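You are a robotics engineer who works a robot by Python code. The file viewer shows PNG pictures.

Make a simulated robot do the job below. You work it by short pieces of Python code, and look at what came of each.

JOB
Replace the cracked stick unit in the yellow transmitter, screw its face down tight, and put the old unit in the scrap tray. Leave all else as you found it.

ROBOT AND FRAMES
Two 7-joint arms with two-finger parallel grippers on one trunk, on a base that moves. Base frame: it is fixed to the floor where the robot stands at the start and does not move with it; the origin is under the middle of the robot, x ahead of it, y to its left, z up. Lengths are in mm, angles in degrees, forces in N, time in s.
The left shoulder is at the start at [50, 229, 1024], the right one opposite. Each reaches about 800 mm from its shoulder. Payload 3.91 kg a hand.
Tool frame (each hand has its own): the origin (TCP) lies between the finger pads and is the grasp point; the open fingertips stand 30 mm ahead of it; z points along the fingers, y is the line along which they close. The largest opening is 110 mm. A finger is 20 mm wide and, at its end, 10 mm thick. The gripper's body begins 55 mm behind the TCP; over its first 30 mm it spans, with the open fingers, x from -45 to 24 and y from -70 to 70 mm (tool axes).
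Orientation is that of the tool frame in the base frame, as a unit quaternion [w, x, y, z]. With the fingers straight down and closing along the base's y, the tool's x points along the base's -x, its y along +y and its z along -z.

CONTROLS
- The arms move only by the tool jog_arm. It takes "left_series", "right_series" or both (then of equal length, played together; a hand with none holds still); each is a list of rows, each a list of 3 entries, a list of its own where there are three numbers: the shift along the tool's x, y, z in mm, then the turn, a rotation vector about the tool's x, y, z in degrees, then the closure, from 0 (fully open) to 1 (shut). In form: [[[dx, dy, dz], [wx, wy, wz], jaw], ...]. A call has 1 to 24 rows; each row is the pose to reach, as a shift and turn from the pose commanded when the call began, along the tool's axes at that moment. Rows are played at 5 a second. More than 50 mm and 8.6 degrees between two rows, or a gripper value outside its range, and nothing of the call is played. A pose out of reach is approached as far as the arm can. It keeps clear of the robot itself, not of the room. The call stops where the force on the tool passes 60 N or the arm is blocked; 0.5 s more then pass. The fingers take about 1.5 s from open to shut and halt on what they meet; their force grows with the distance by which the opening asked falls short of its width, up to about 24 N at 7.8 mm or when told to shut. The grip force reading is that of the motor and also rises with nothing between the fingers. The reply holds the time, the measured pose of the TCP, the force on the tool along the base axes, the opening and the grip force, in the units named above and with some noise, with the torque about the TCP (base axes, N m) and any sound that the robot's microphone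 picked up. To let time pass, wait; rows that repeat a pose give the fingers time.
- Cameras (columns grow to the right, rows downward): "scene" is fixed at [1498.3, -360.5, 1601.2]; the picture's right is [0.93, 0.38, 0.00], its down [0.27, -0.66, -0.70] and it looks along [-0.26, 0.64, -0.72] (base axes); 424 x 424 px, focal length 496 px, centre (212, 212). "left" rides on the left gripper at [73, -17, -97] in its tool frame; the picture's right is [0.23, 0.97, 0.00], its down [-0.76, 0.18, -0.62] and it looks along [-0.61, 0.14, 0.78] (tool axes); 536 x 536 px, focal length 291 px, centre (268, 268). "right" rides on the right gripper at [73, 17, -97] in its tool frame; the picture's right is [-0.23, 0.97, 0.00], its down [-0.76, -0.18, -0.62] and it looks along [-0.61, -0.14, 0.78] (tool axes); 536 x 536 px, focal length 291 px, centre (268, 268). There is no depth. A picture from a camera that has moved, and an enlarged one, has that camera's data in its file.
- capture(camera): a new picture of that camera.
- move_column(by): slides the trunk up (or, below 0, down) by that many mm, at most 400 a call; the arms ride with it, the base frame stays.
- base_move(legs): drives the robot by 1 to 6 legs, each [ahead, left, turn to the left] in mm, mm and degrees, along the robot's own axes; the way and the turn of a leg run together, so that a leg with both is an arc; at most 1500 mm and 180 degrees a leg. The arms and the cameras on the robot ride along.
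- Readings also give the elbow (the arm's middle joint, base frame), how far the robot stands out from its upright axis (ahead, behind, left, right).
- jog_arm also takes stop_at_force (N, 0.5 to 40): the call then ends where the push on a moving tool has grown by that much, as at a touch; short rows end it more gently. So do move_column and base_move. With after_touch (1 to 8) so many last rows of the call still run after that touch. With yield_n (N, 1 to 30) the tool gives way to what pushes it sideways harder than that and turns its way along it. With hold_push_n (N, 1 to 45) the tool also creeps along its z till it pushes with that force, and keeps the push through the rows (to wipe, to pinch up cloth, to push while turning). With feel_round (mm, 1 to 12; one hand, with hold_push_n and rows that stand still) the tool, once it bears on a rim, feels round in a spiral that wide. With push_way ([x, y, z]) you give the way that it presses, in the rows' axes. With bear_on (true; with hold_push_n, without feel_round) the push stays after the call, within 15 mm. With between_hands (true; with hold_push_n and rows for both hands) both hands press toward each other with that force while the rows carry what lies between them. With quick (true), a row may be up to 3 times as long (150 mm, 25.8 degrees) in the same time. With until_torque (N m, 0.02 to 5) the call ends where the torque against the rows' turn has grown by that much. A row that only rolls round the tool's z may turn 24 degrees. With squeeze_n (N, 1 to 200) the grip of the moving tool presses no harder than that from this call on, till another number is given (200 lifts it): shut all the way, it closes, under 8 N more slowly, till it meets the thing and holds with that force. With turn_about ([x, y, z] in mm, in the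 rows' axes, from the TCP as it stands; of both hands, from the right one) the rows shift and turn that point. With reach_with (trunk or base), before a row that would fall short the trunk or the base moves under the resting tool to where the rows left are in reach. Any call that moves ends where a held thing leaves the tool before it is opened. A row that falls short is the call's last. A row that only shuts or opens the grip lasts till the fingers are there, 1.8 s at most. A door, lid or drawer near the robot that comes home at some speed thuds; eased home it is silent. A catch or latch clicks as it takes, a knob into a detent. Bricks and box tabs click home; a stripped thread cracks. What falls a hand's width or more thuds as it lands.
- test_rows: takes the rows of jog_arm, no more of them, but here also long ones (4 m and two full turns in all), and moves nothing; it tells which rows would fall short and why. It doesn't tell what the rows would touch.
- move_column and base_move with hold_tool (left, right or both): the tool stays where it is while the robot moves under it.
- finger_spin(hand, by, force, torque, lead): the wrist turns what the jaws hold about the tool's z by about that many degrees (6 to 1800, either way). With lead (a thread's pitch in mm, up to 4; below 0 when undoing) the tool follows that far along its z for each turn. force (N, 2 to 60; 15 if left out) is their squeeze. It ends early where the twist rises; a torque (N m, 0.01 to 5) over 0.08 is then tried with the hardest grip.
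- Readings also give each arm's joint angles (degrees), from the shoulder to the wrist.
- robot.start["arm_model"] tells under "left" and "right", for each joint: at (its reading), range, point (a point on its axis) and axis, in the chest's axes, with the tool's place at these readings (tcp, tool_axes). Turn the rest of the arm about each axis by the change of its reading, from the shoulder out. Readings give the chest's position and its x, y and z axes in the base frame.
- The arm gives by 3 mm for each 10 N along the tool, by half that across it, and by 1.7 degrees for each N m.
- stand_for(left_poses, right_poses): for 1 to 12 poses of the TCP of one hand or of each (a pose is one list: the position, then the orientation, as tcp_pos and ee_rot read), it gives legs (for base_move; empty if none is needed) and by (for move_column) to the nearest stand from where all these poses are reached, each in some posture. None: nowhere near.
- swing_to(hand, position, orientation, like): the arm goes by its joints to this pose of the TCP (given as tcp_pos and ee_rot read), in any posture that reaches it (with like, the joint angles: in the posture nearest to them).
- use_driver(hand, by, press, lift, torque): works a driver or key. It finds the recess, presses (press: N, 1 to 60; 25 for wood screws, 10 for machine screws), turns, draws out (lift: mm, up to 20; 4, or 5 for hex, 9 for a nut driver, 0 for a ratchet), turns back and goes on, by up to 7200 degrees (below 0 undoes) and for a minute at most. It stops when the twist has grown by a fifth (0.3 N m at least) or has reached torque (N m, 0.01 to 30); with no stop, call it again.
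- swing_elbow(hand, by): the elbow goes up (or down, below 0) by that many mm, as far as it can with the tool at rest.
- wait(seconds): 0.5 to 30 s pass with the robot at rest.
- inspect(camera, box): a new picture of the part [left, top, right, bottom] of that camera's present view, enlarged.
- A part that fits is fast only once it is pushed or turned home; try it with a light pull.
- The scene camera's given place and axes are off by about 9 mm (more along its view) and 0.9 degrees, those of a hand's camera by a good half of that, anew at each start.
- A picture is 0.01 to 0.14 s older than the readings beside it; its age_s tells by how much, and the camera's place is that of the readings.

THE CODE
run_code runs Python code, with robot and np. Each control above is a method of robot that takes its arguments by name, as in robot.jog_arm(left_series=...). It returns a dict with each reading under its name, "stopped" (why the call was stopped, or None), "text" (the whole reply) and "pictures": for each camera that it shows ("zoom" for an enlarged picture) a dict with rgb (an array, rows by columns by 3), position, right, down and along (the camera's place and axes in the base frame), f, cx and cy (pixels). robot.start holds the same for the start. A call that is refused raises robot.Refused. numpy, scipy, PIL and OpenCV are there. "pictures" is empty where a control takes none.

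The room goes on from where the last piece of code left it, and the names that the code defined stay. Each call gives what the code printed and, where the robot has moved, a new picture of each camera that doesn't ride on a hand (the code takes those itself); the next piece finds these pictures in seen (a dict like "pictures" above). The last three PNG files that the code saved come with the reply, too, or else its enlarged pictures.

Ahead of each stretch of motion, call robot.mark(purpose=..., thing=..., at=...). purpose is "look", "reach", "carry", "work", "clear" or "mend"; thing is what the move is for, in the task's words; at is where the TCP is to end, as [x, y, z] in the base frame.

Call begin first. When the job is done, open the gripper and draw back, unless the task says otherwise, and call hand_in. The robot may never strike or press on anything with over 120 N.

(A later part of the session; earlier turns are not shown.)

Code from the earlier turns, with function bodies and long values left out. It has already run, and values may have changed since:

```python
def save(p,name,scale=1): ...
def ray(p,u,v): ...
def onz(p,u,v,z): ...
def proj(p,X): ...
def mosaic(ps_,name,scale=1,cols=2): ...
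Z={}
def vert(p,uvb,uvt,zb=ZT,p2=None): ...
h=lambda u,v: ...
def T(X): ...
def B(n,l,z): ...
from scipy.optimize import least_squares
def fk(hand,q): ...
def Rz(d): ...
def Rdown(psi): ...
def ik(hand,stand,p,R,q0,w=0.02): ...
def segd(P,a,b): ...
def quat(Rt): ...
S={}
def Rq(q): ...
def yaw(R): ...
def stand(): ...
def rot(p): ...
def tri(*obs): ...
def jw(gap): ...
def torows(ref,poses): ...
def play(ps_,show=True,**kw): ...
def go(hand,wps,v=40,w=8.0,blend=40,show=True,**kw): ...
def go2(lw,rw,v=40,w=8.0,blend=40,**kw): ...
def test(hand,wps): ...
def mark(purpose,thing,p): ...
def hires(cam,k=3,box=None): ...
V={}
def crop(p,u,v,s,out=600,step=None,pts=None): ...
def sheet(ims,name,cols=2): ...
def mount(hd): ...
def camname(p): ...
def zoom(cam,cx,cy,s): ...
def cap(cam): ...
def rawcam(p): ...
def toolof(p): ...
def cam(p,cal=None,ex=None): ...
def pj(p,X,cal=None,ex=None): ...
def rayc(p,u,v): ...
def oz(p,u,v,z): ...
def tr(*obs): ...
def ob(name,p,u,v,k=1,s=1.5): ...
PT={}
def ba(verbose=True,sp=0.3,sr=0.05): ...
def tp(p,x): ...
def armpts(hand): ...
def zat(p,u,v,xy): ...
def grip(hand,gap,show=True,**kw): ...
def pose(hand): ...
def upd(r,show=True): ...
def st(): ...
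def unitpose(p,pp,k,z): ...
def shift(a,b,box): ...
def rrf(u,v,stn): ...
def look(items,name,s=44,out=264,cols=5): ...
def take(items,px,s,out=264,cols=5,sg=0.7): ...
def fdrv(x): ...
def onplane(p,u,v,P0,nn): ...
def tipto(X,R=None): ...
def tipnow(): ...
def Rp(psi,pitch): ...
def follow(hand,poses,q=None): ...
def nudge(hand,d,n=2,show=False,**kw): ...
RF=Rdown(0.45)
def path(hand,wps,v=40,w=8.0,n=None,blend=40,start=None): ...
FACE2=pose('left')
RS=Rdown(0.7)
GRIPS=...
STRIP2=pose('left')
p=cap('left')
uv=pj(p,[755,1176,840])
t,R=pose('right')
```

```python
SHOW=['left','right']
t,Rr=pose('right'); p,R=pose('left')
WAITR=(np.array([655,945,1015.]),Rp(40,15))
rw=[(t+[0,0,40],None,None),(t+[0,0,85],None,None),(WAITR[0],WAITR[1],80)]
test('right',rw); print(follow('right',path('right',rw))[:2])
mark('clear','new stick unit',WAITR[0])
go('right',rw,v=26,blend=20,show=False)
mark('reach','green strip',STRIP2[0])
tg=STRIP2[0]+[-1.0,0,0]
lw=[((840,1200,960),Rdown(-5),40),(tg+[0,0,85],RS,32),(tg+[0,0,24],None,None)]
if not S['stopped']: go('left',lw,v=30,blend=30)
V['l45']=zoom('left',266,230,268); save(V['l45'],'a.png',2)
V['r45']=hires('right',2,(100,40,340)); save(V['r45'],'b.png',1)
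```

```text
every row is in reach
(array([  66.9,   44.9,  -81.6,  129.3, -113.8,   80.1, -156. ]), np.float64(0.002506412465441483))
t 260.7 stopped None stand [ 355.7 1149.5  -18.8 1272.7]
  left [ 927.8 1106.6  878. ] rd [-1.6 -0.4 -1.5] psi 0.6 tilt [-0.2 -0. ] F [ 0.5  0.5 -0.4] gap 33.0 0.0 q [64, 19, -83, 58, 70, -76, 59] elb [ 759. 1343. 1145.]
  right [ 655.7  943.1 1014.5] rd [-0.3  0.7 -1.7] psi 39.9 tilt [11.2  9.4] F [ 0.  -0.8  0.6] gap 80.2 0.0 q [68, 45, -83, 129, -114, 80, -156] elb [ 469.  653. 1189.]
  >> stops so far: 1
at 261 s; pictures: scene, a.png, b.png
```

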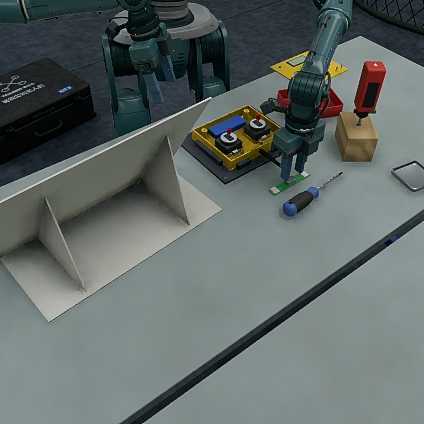

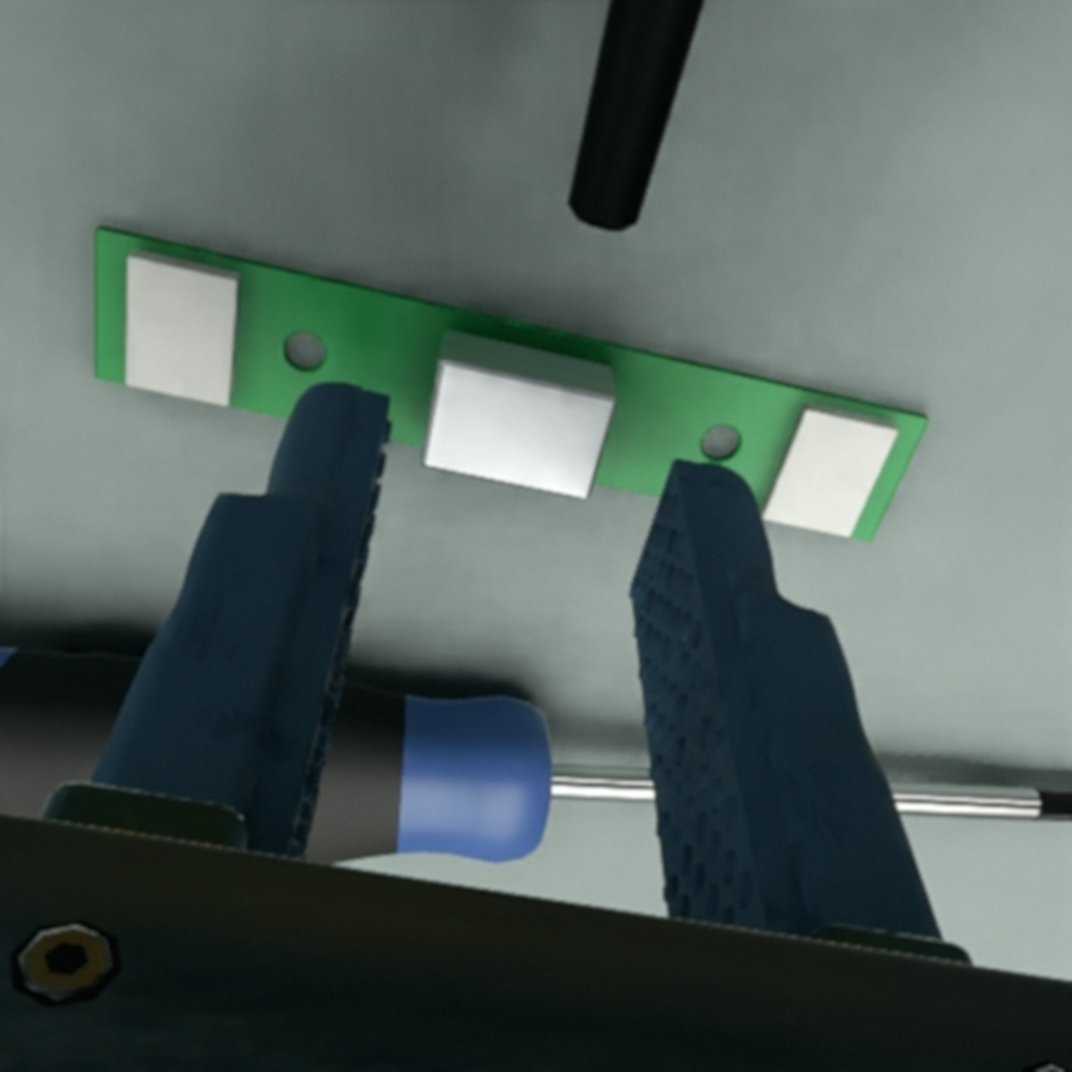

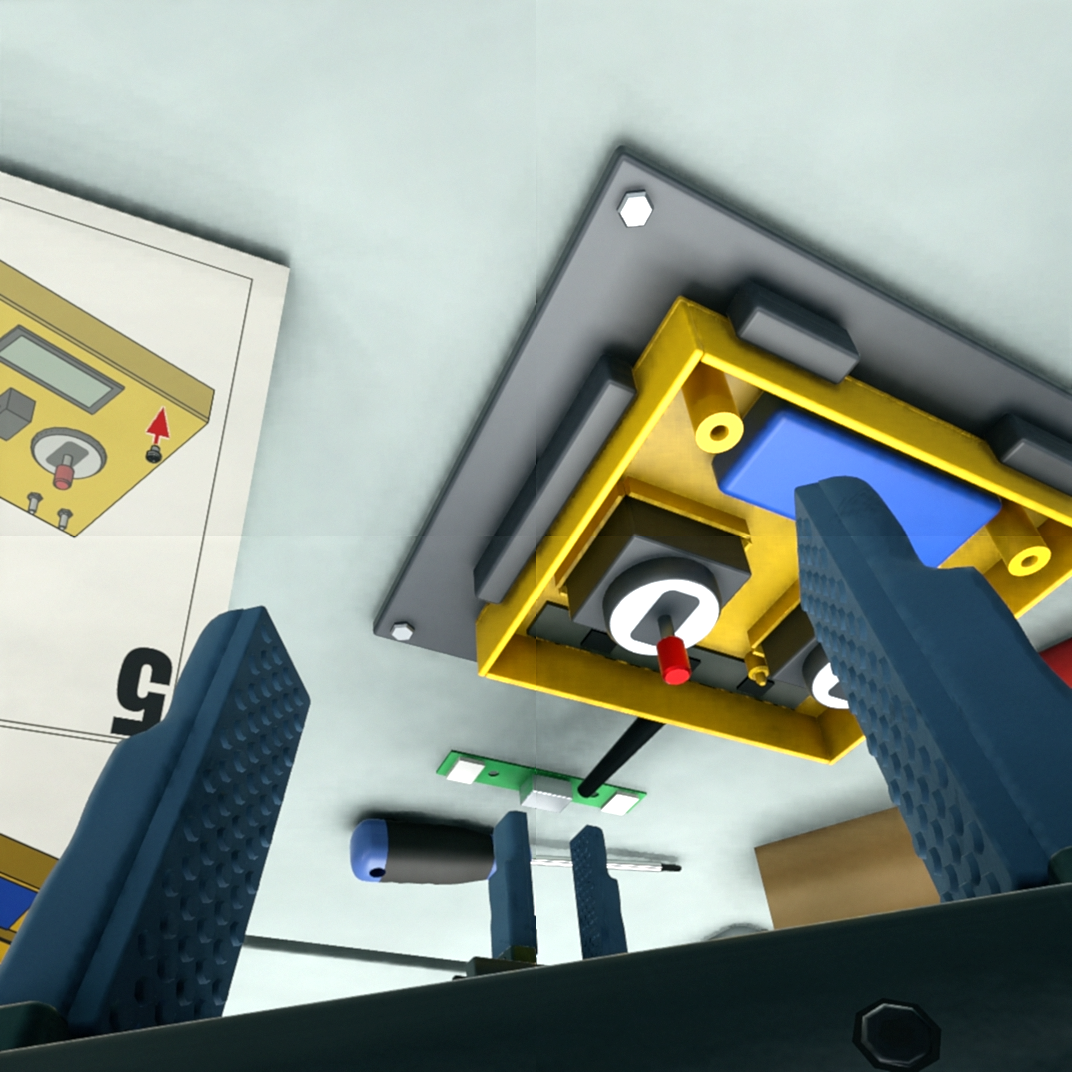

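```python
SHOW=['left']
h1,h2=oz(V['l45'],305/2,351/2,821.3),oz(V['l45'],721/2,442/2,821.3); hc=(h1+h2)/2; a=np.degrees(np.arctan2(*(h2-h1)[1::-1]))-90; print(hc,np.linalg.norm(h2-h1),a)
g1,g2=oz(V['l33'],278/2,347/2,843),oz(V['l33'],752/2,447/2,843); HOFF=GRIPS[1].T@((g1+g2)/2-GRIPS[0]); print((g1+g2)/2,np.linalg.norm(g2-g1),np.degrees(np.arctan2(*(g2-g1)[1::-1]))-90,HOFF)
tg=hc-RS@HOFF
go('left',[(tg+[0,0,12],Rdown(0.6),None),(tg+[0,0,-0.3],None,None)],v=6,blend=3,stop_at_force=4)
grip('left',0); V['l46']=zoom('left',266,250,268); print(shift(V['l35'],V['l46'],(20,100,170,210)),shift(V['l35'],V['l46'],(365,190,500,280)))
mark('carry','green strip back onto its pegs',GRIPS[0])
p,R=pose('left')
go('left',[(p+[0,0,64],None,None),(GRIPS[0]+[2,0,42],Rdown(0.55),None),(GRIPS[0]+[1,0,18],None,None)],v=20,blend=14)
V['l47']=zoom('left',266,250,268); save(V['l47'],'a.png',2)
V['s47']=zoom('scene',252,140,56); save(V['s47'],'b.png',2)
```

```text
[ 926.4 1106.   821.3] 60.211184209634844 0.5780517239655296
[ 790.4 1105.8  843. ] 60.68229482395048 0.5119318441676199 [ 1.6  0.1 32.6]
t 262.4 stopped None stand [ 355.7 1149.5  -18.8 1272.7]
  left [ 926.5 1104.9  853.4] rd [-0.7 -0.6 -0.1] psi 0.6 tilt [ 0.2 -0.1] F [1.  0.  0.5] gap 33.0 0.1 q [62, 17, -83, 54, 69, -73, 58] elb [ 753. 1332. 1138.]
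  >> stops so far: 1
t 263.2 stopped None stand [ 355.7 1149.5  -18.8 1272.7]
  left [ 926.4 1104.9  853.3] rd [-0.8 -0.7 -0. ] psi 0.6 tilt [ 0.2 -0.1] F [0.3 0.2 0. ] gap 22.9 23.7 q [62, 17, -83, 54, 69, -73, 58] elb [ 753. 1332. 1138.]
  >> left_mean force: [0.29, 0.08, 0.21]
  >> stops so far: 1
(0, 1, 0.96) (-1, 1, 0.98)
t 266.3 stopped None stand [ 355.7 1149.5  -18.8 1272.8]
  left [ 791.5 1106.3  894.7] rd [-0.8 -1.  -1.4] psi 0.6 tilt [-0.1  0.3] F [-1.  -0.3 -1.3] gap 22.9 23.5 q [60, 29, -86, 95, 63, -82, 86] elb [ 753. 1400. 1136.]
  >> stops so far: 1
at 266 s; pictures: scene, a.png, b.png
```

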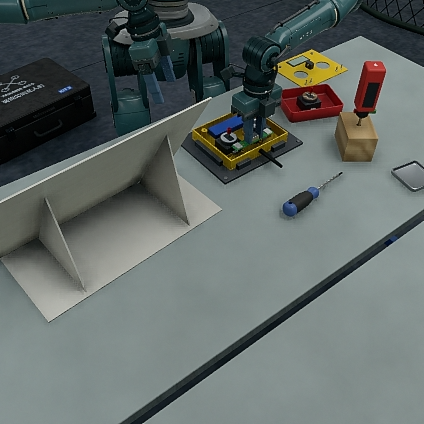

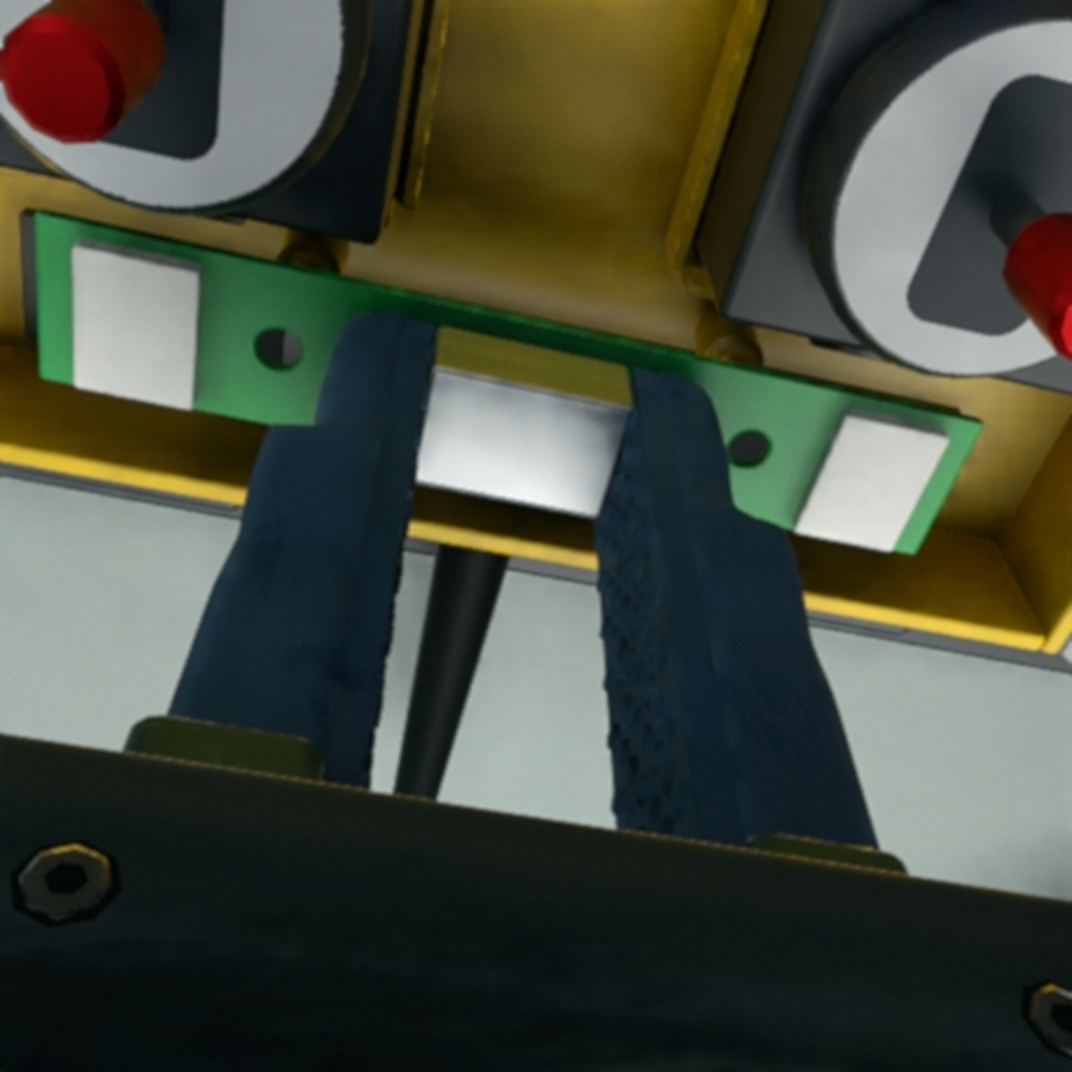

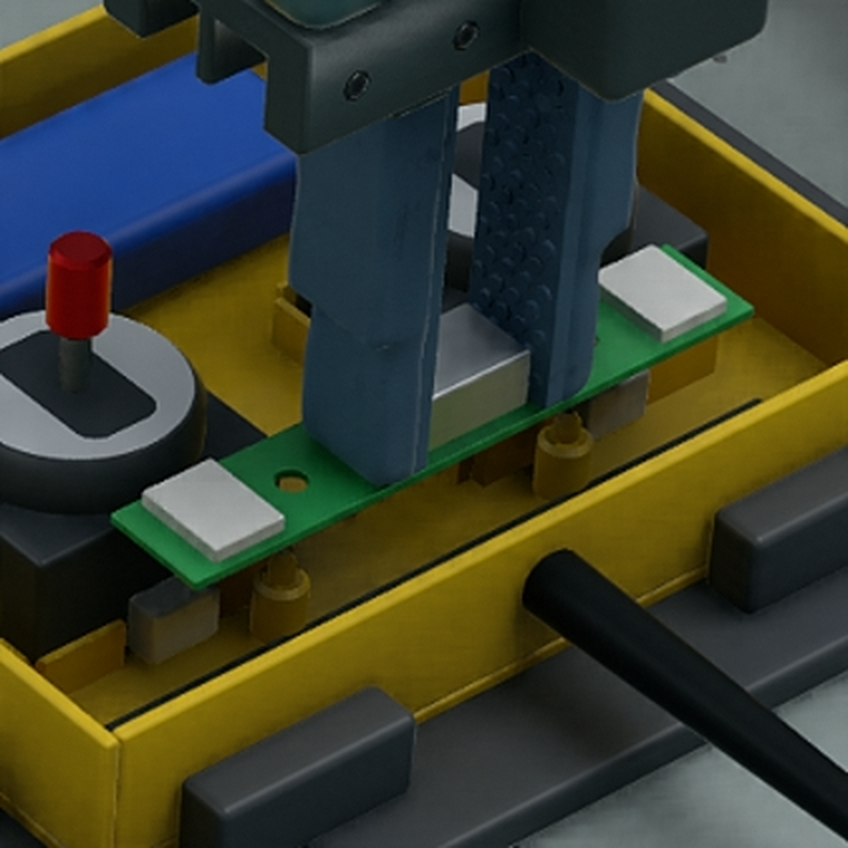

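```python
def rel(pa,ua,pb,ub,z): return oz(pb,ub[0]/2,ub[1]/2,z)-oz(pa,ua[0]/2,ua[1]/2,z)
print(rel(V['l33'],(691,331),V['l47'],(680,264),838.6),rel(V['l33'],(355,311),V['l47'],(375,243),855),'new unit vs old',rel(V['l33'],(730,399),V['l47'],(722,318),855))
print(tr((V['s47'],196/2,586/2),(V['l47'],41/2,378/2)),tr((V['s47'],755/2,310/2),(V['l47'],915/2,555/2)))
print(tr((V['s32p'],229/2.4,750/2.4),(V['l33'],41/2,378/2)),tr((V['s32p'],885/2.4,419/2.4),(V['l33'],918/2,553/2)))
p,R=pose('left'); d=GRIPS[0]-p; print(d)
nudge('left',[d[0],d[1],d[2]+7],4,True,stop_at_force=3)
V['l48']=zoom('left',266,250,268); save(V['l48'],'a.png',2)
V['s48']=zoom('scene',252,143,56); save(V['s48'],'b.png',2.4)
```

```text
[-1.4  1.1  0. ] [-0.7  0.7  0. ] new unit vs old [-1.8  1.8  0. ]
(array([ 801.7, 1047.4,  860.4]), array([0.5, 0.5])) (array([ 800.7, 1164.2,  861.2]), array([1.2, 1.2]))
(array([ 801.4, 1047.4,  843.4]), array([0.2, 0.2])) (array([ 799.8, 1163.1,  843.7]), array([0.6, 0.6]))
[  0.4  -0.3 -19.1]
t 267.5 stopped None stand [ 355.8 1149.4  -18.8 1272.8]
  left [ 794.5 1104.6  881.2] rd [-0.8 -0.6 -0.1] psi 0.6 tilt [-0.1  0.3] F [ 0.5  0.2 -0.3] gap 22.9 24.0 q [59, 28, -86, 92, 62, -81, 85] elb [ 750. 1394. 1129.]
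  >> stops so far: 1
at 268 s; pictures: scene, a.png, b.png
```

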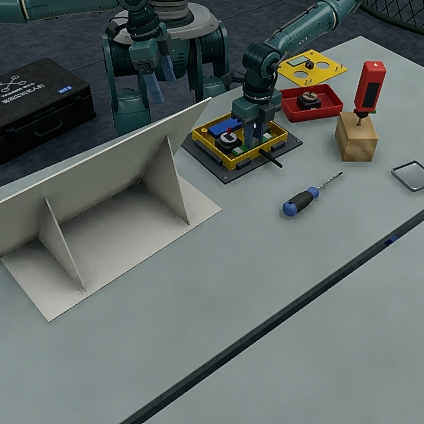

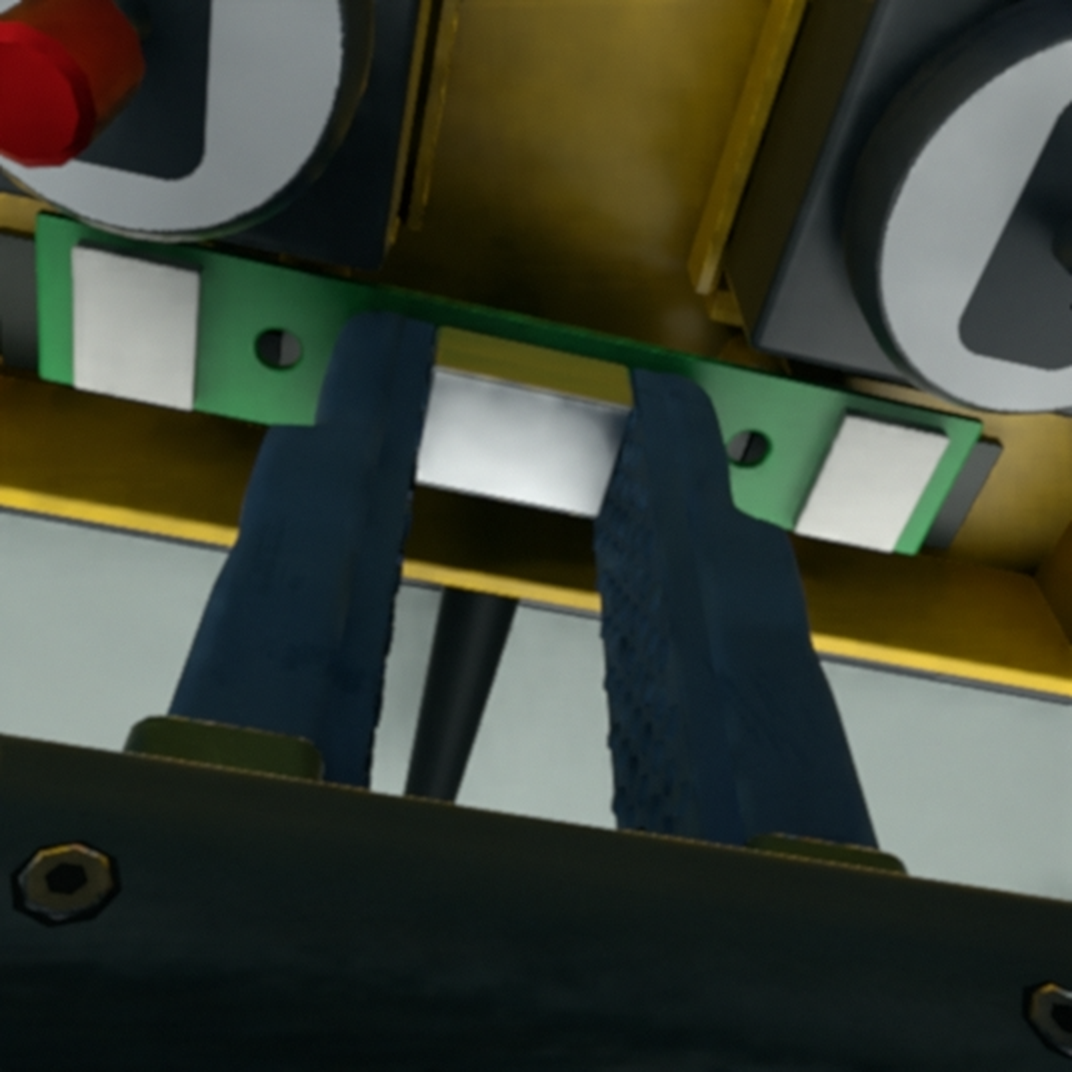

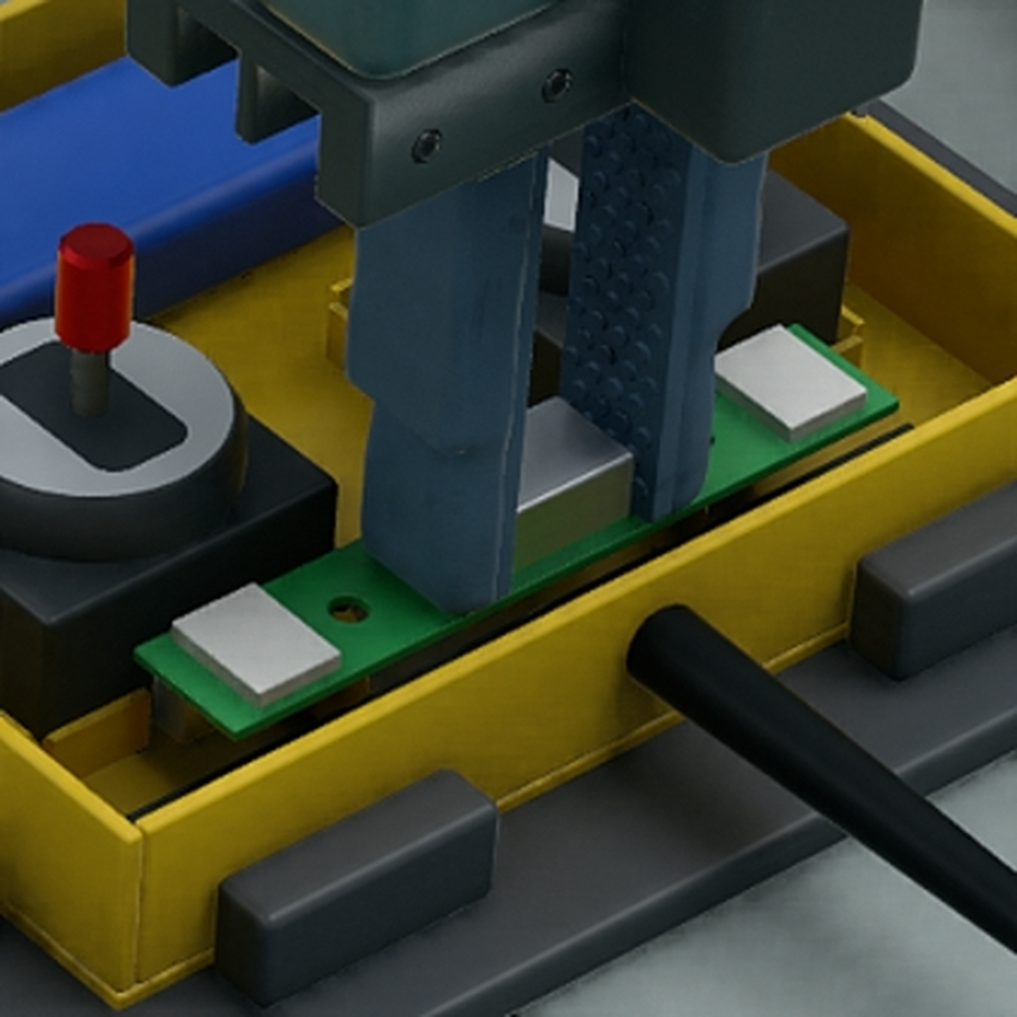

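```python
def offset(pref,pnow,fixed,sref=None,snow=None,held=()):
    """true hand shift from the reference picture; fixed: (uv_ref,uv_now,z) in 2x px; held: scene points (uv_ref,uv_now,z,k)"""
    X=[oz(pref,a[0]/2,a[1]/2,z) for a,b,z in fixed]; t0=toolof(pref)[0]; t1=toolof(pnow)[0]
    Y=[oz(sref,a[0]/k,a[1]/k,z) for a,b,z,k in held]
    def f(d):
        ex=np.r_[t0+d-t1,0,0,0]
        r=[pj(pnow,x,None,ex)-np.array(b)/2 for x,(a,b,z) in zip(X,fixed)]+[pj(snow,y+d)-np.array(b)/k for y,(a,b,z,k) in zip(Y,held)]
        return np.ravel(r)
    s=least_squares(f,t1-t0); print('offset',s.x,'by pose',t1-t0,'rms',s.fun.std().round(2)); return s.x
d=offset(V['l33'],V['l48'],[((691,331),(704,294),838.6),((355,311),(383,270),855),((998,481),(1003,441),832)],V['s32p'],V['s48'],[((229,750),(239,735),843.3,2.4),((885,419),(899,402),843.3,2.4),((128,666),(134,649),843.3,2.4)])
nudge('left',[-d[0],-d[1],-0.5],3,True,stop_at_force=3)
V['l49']=zoom('left',266,250,268); save(V['l49'],'a.png',2)
V['s49']=zoom('scene',252,143,56); save(V['s49'],'b.png',2.4)
```

```text
offset [ 3.2 -1.9  5.7] by pose [ 2.6 -1.4  5.6] rms 0.85
t 268.6 stopped None stand [ 355.7 1149.5  -18.8 1272.8]
  left [ 790.2 1107.   881.1] rd [ 0.5 -0.1 -0.7] psi 0.7 tilt [-0.   0.2] F [ 0.6  0.8 -0.4] gap 22.9 24.1 q [59, 29, -87, 94, 62, -81, 86] elb [ 748. 1399. 1128.]
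  >> stops so far: 1
at 269 s; pictures: scene, a.png, b.png
```

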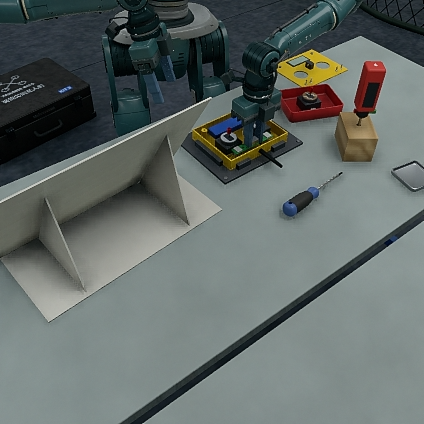

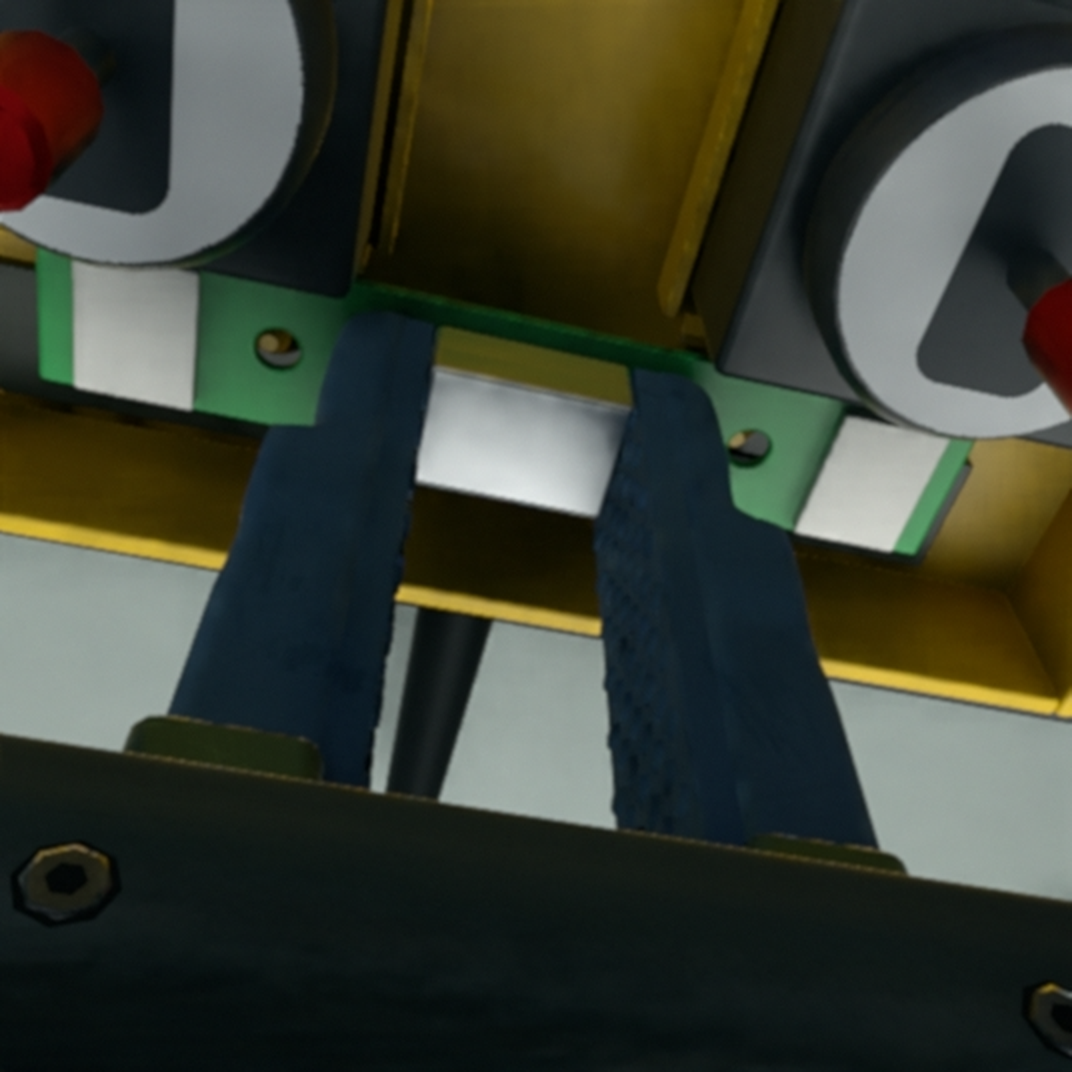

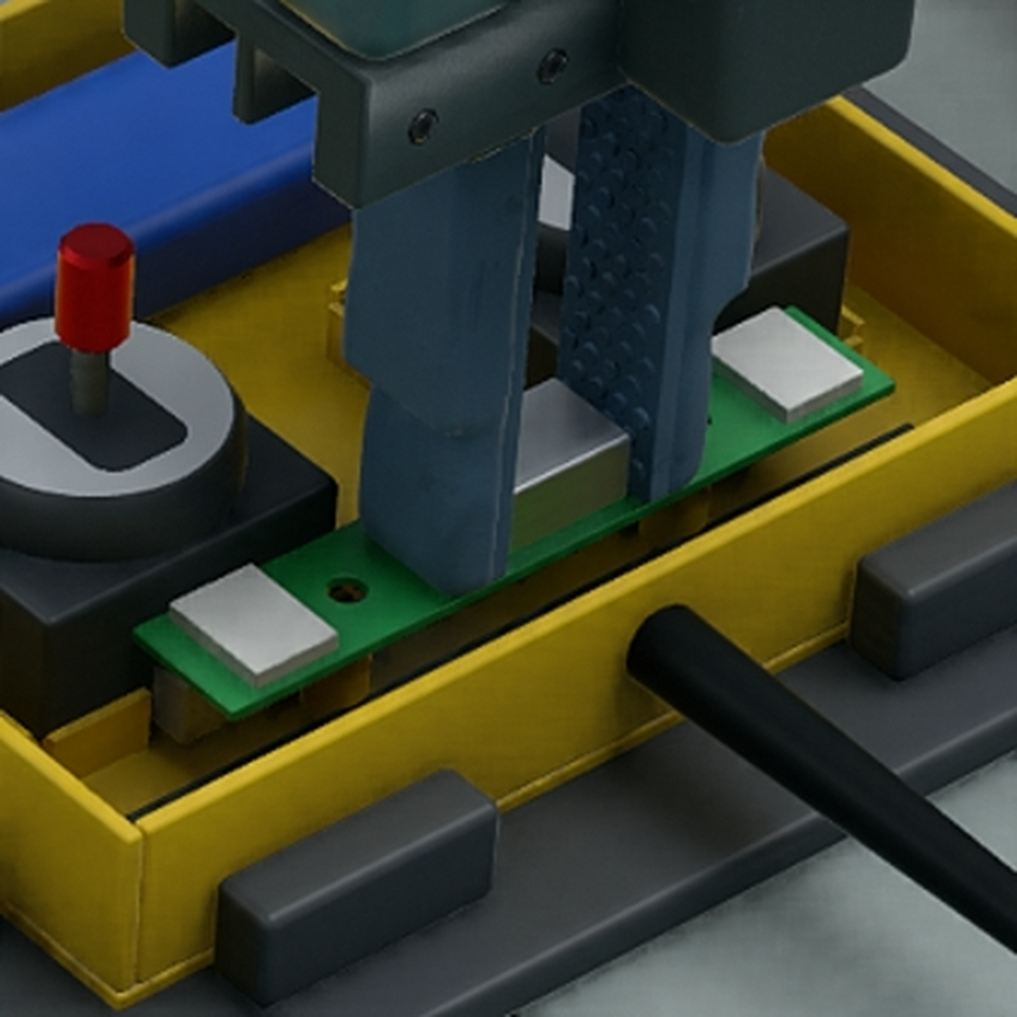

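```python
d=offset(V['l33'],V['l49'],[((691,331),(671,315),838.6),((355,311),(349,298),855),((274,356),(271,342),846),((754,456),(737,440),846)],V['s32p'],V['s49'],[((229,750),(234,716),843.3,2.4),((885,419),(895,383),843.3,2.4),((128,666),(132,631),843.3,2.4)])
mark('work','press the green strip onto its pegs',GRIPS[0])
p,R=pose('left')
go('left',[(p+[-d[0]*.6,-d[1]*.6,-1.2],None,None),(p+[-d[0]*.6,-d[1]*.6,-9],None,None)],v=2,blend=0.3,stop_at_force=6)
V['l50']=zoom('left',266,250,268); save(V['l50'],'a.png',2)
V['s50']=zoom('scene',252,143,56); save(V['s50'],'b.png',2.4)
```

```text
offset [-0.7  1.1  4.9] by pose [-1.7  1.   5.6] rms 0.81
t 270.6 stopped stopped in row 7 (left hand): the force on the tool changed by as much as was asked; the commanded pose now lies on the row's line, as far along as the tool got stand [ 355.6 1149.5  -18.8 1272.8]
  left [ 790.2 1105.5  875.1] rd [0.8 1.6 0.5] psi 0.6 tilt [0. 0.] F [-1.   0.7  0.3] gap 22.9 23.4 q [58, 28, -87, 93, 62, -80, 85] elb [ 744. 1397. 1128.]
  >> stops so far: 1
  >> stopped in row 7 (left hand): the force on the tool changed by as much as was asked; the commanded pose now lies on the row's line, as far along as the tool got
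at 271 s; pictures: scene, a.png, b.png
```

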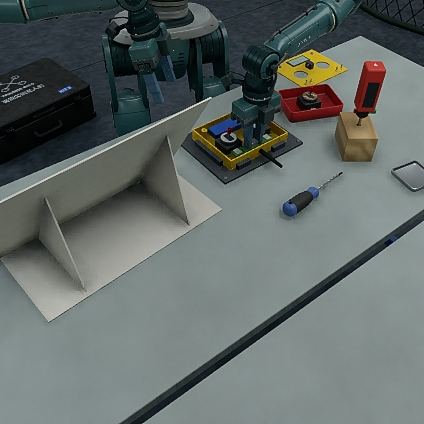

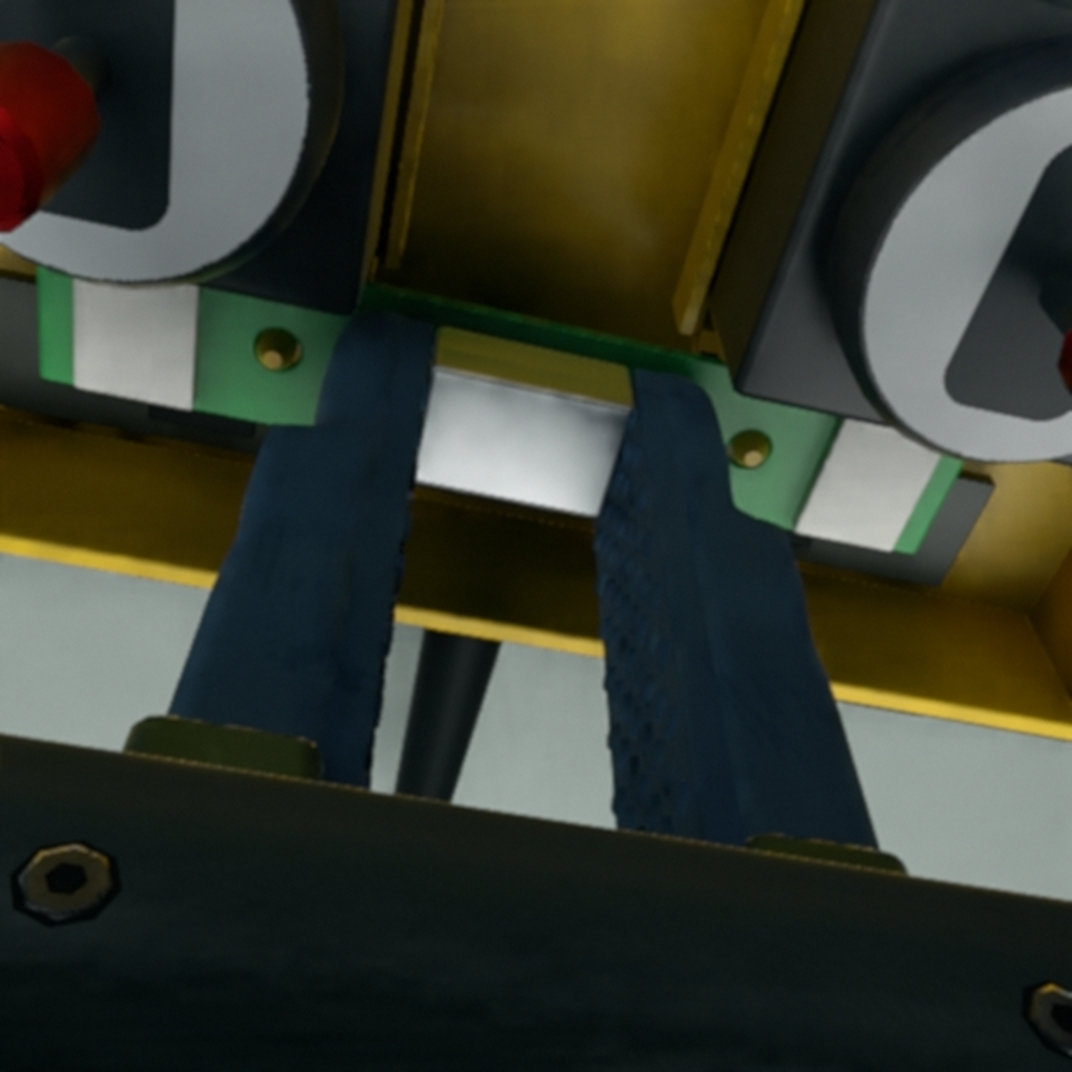

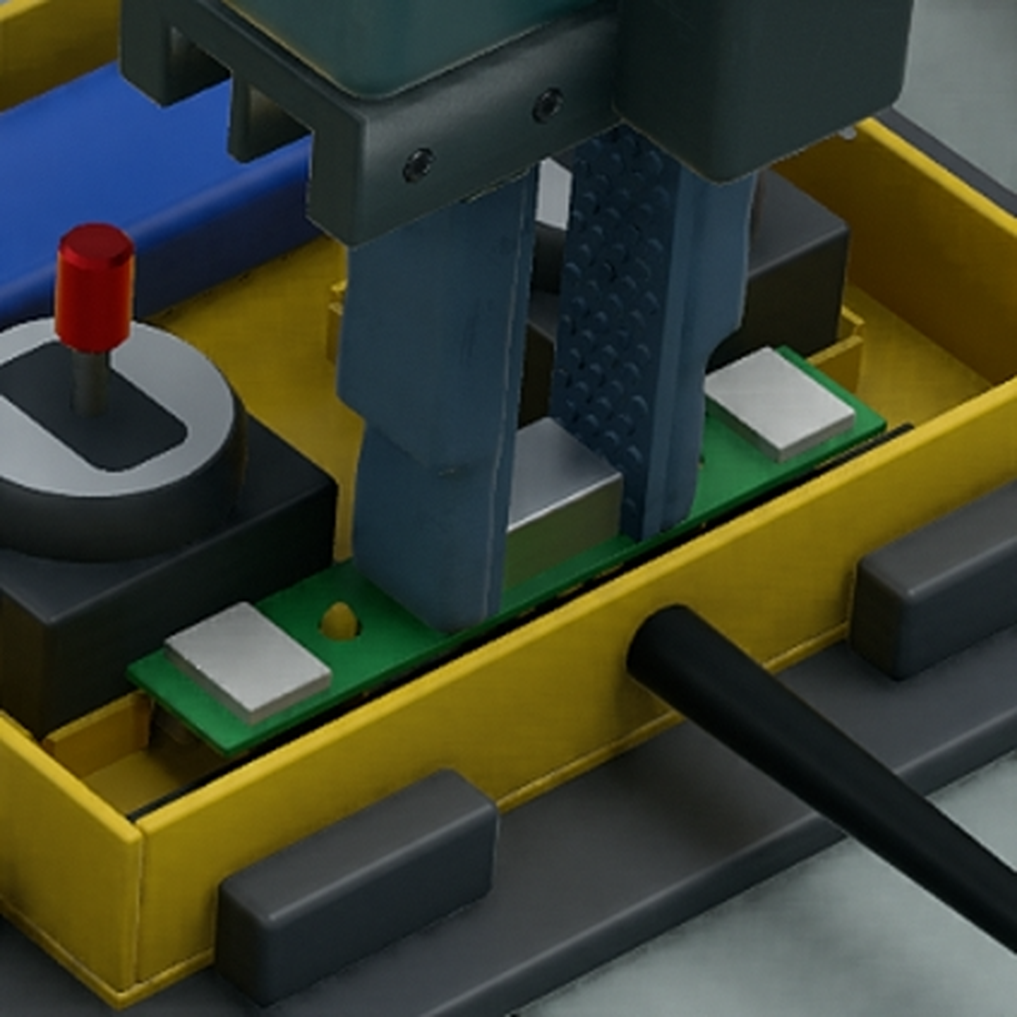

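```python
print(tr((V['s32p'],851/2.4,229/2.4),(V['l32'],995/.75,539/.75)))
upd(robot.jog_arm(left_series=[[[0,0,0],[0,0,0],1]]*5,hold_push_n=15))
V['l51']=zoom('left',266,250,268); V['s51']=zoom('scene',252,143,56)
print(shift(V['s32p'],V['s51'],(60,245,160,320)),shift(V['s32p'],V['s51'],(300,140,375,195)))
mosaic([V['l50'],V['l51']],'a.png',1.1)
```

```text
(array([ 776.9, 1175.9,  855.8]), array([0.6, 0.6]))
t 271.7 stopped None stand [ 354.2 1150.   -18.8 1272.8]
  left [ 791.3 1107.7  875.8] rd [-0.4 -0.7 -0.2] psi 0.6 tilt [ 0.2 -0.1] F [-1.2  3.  14.8] gap 22.9 23.9 q [58, 28, -86, 93, 61, -80, 85] elb [ 749. 1396. 1126.]
  >> left_mean force: [0.51, 2.51, 13.8]
  >> stops so far: 1
(0, 0, 0.95) (1, 0, 0.96)
at 272 s; pictures: scene, a.png
```

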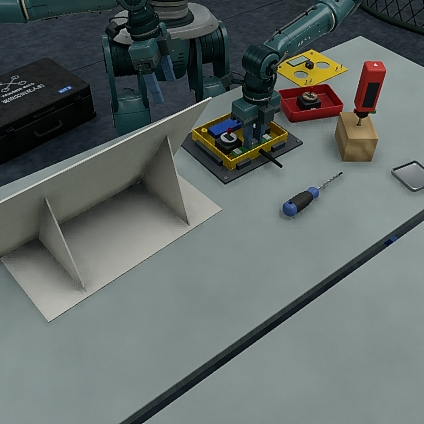

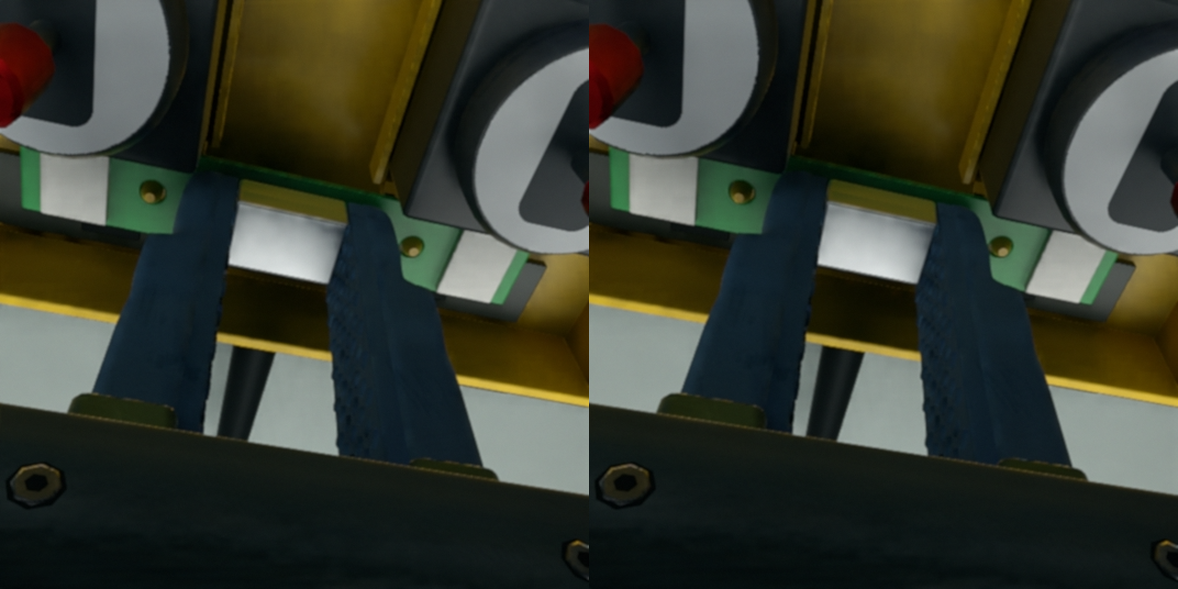

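```python
upd(robot.wait(seconds=0.5))
fz=S.get('left_mean force',S['left_force'])[2]
mark('clear','green strip',GRIPS[0]+[0,0,70])
if fz>3: nudge('left',[0,0,0.26*fz],2,True)
grip('left',30,False)
mark('reach','face of the transmitter, by its lug',FACE2[0])
p,R=pose('left'); tg=FACE2[0]+[0,0,1]
w=[(p+[1,0,72],None,None),((715,1370,940),RF,27),(tg+[0,0,62],None,None),(tg+[0,0,26],None,None)]
test('left',w); print(follow('left',path('left',w,v=30,blend=24))[:2])
```

```text
t 272.2 stopped None stand [ 354.1 1150.1  -18.8 1272.9]
  left [ 791.4 1107.7  875.8] rd [-0.5 -0.7 -0.2] psi 0.6 tilt [ 0.2 -0.1] F [-0.6  1.8 14.6] gap 22.9 23.8 q [58, 28, -86, 93, 61, -80, 85] elb [ 749. 1396. 1126.]
  >> left_mean force: [1.04, 2.54, 14.9]
  >> stops so far: 1
t 272.8 stopped None stand [ 355.1 1149.9  -18.8 1273. ]
  left [ 791.4 1107.7  875.9] rd [-0.4 -0.7 -0.3] psi 0.6 tilt [ 0.1 -0.1] F [ 1.  -0.2  5.6] gap 22.9 23.7 q [58, 28, -86, 93, 61, -80, 86] elb [ 746. 1395. 1126.]
  >> stops so far: 1
every row is in reach
(array([  42.6,  107.3, -111.6,  134.4,   38.1,  -37.1,   70.5]), np.float64(0.003370422481207732))
at 274 s; pictures: scene
```

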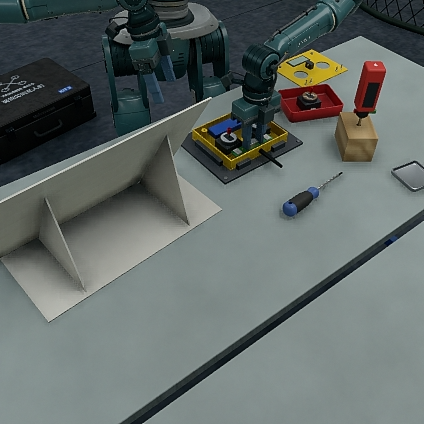

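```python
st()
go('left',w,v=30,blend=24)
V['l52']=hires('left',2,(0,0,536)); save(V['l52'],'a.png',1)
V['s52']=hires('scene',2,(180,80,120)); save(V['s52'],'b.png',1.4)
print(shift(V['s30'],V['s52'],(370,400,650,540)),shift(V['s30'],V['s52'],(280,330,410,460)),shift(V['s30'],V['s52'],(535,230,575,300)))
```

```text
t 273.8 stopped None stand [ 355.5 1149.8  -18.8 1273.1]
  left [ 792.  1105.3  876.8] rd [-1.   1.8 -0.9] psi 0.5 tilt [ 0.1 -0.1] F [0.5 0.1 0.2] gap 30.0 0.1 q [58, 28, -86, 93, 61, -80, 85] elb [ 746. 1395. 1126.]
  >> left_mean force: [0.05, -0.02, -0.12]
  >> stops so far: 1
t 278.4 stopped None stand [ 355.5 1149.9  -18.8 1273. ]
  left [ 588.  1502.8  882.3] rd [-1.4 -0.  -1. ] psi 0.7 tilt [-0.1  0.2] F [0.7 0.9 0.2] gap 26.7 0.0 q [40, 107, -110, 134, 37, -36, 72] elb [ 523. 1653. 1324.]
  >> stops so far: 1
(0, 0, 1.0) (0, 0, 1.0) (-1, -2, 0.81)
at 278 s; pictures: scene, a.png, b.png
```

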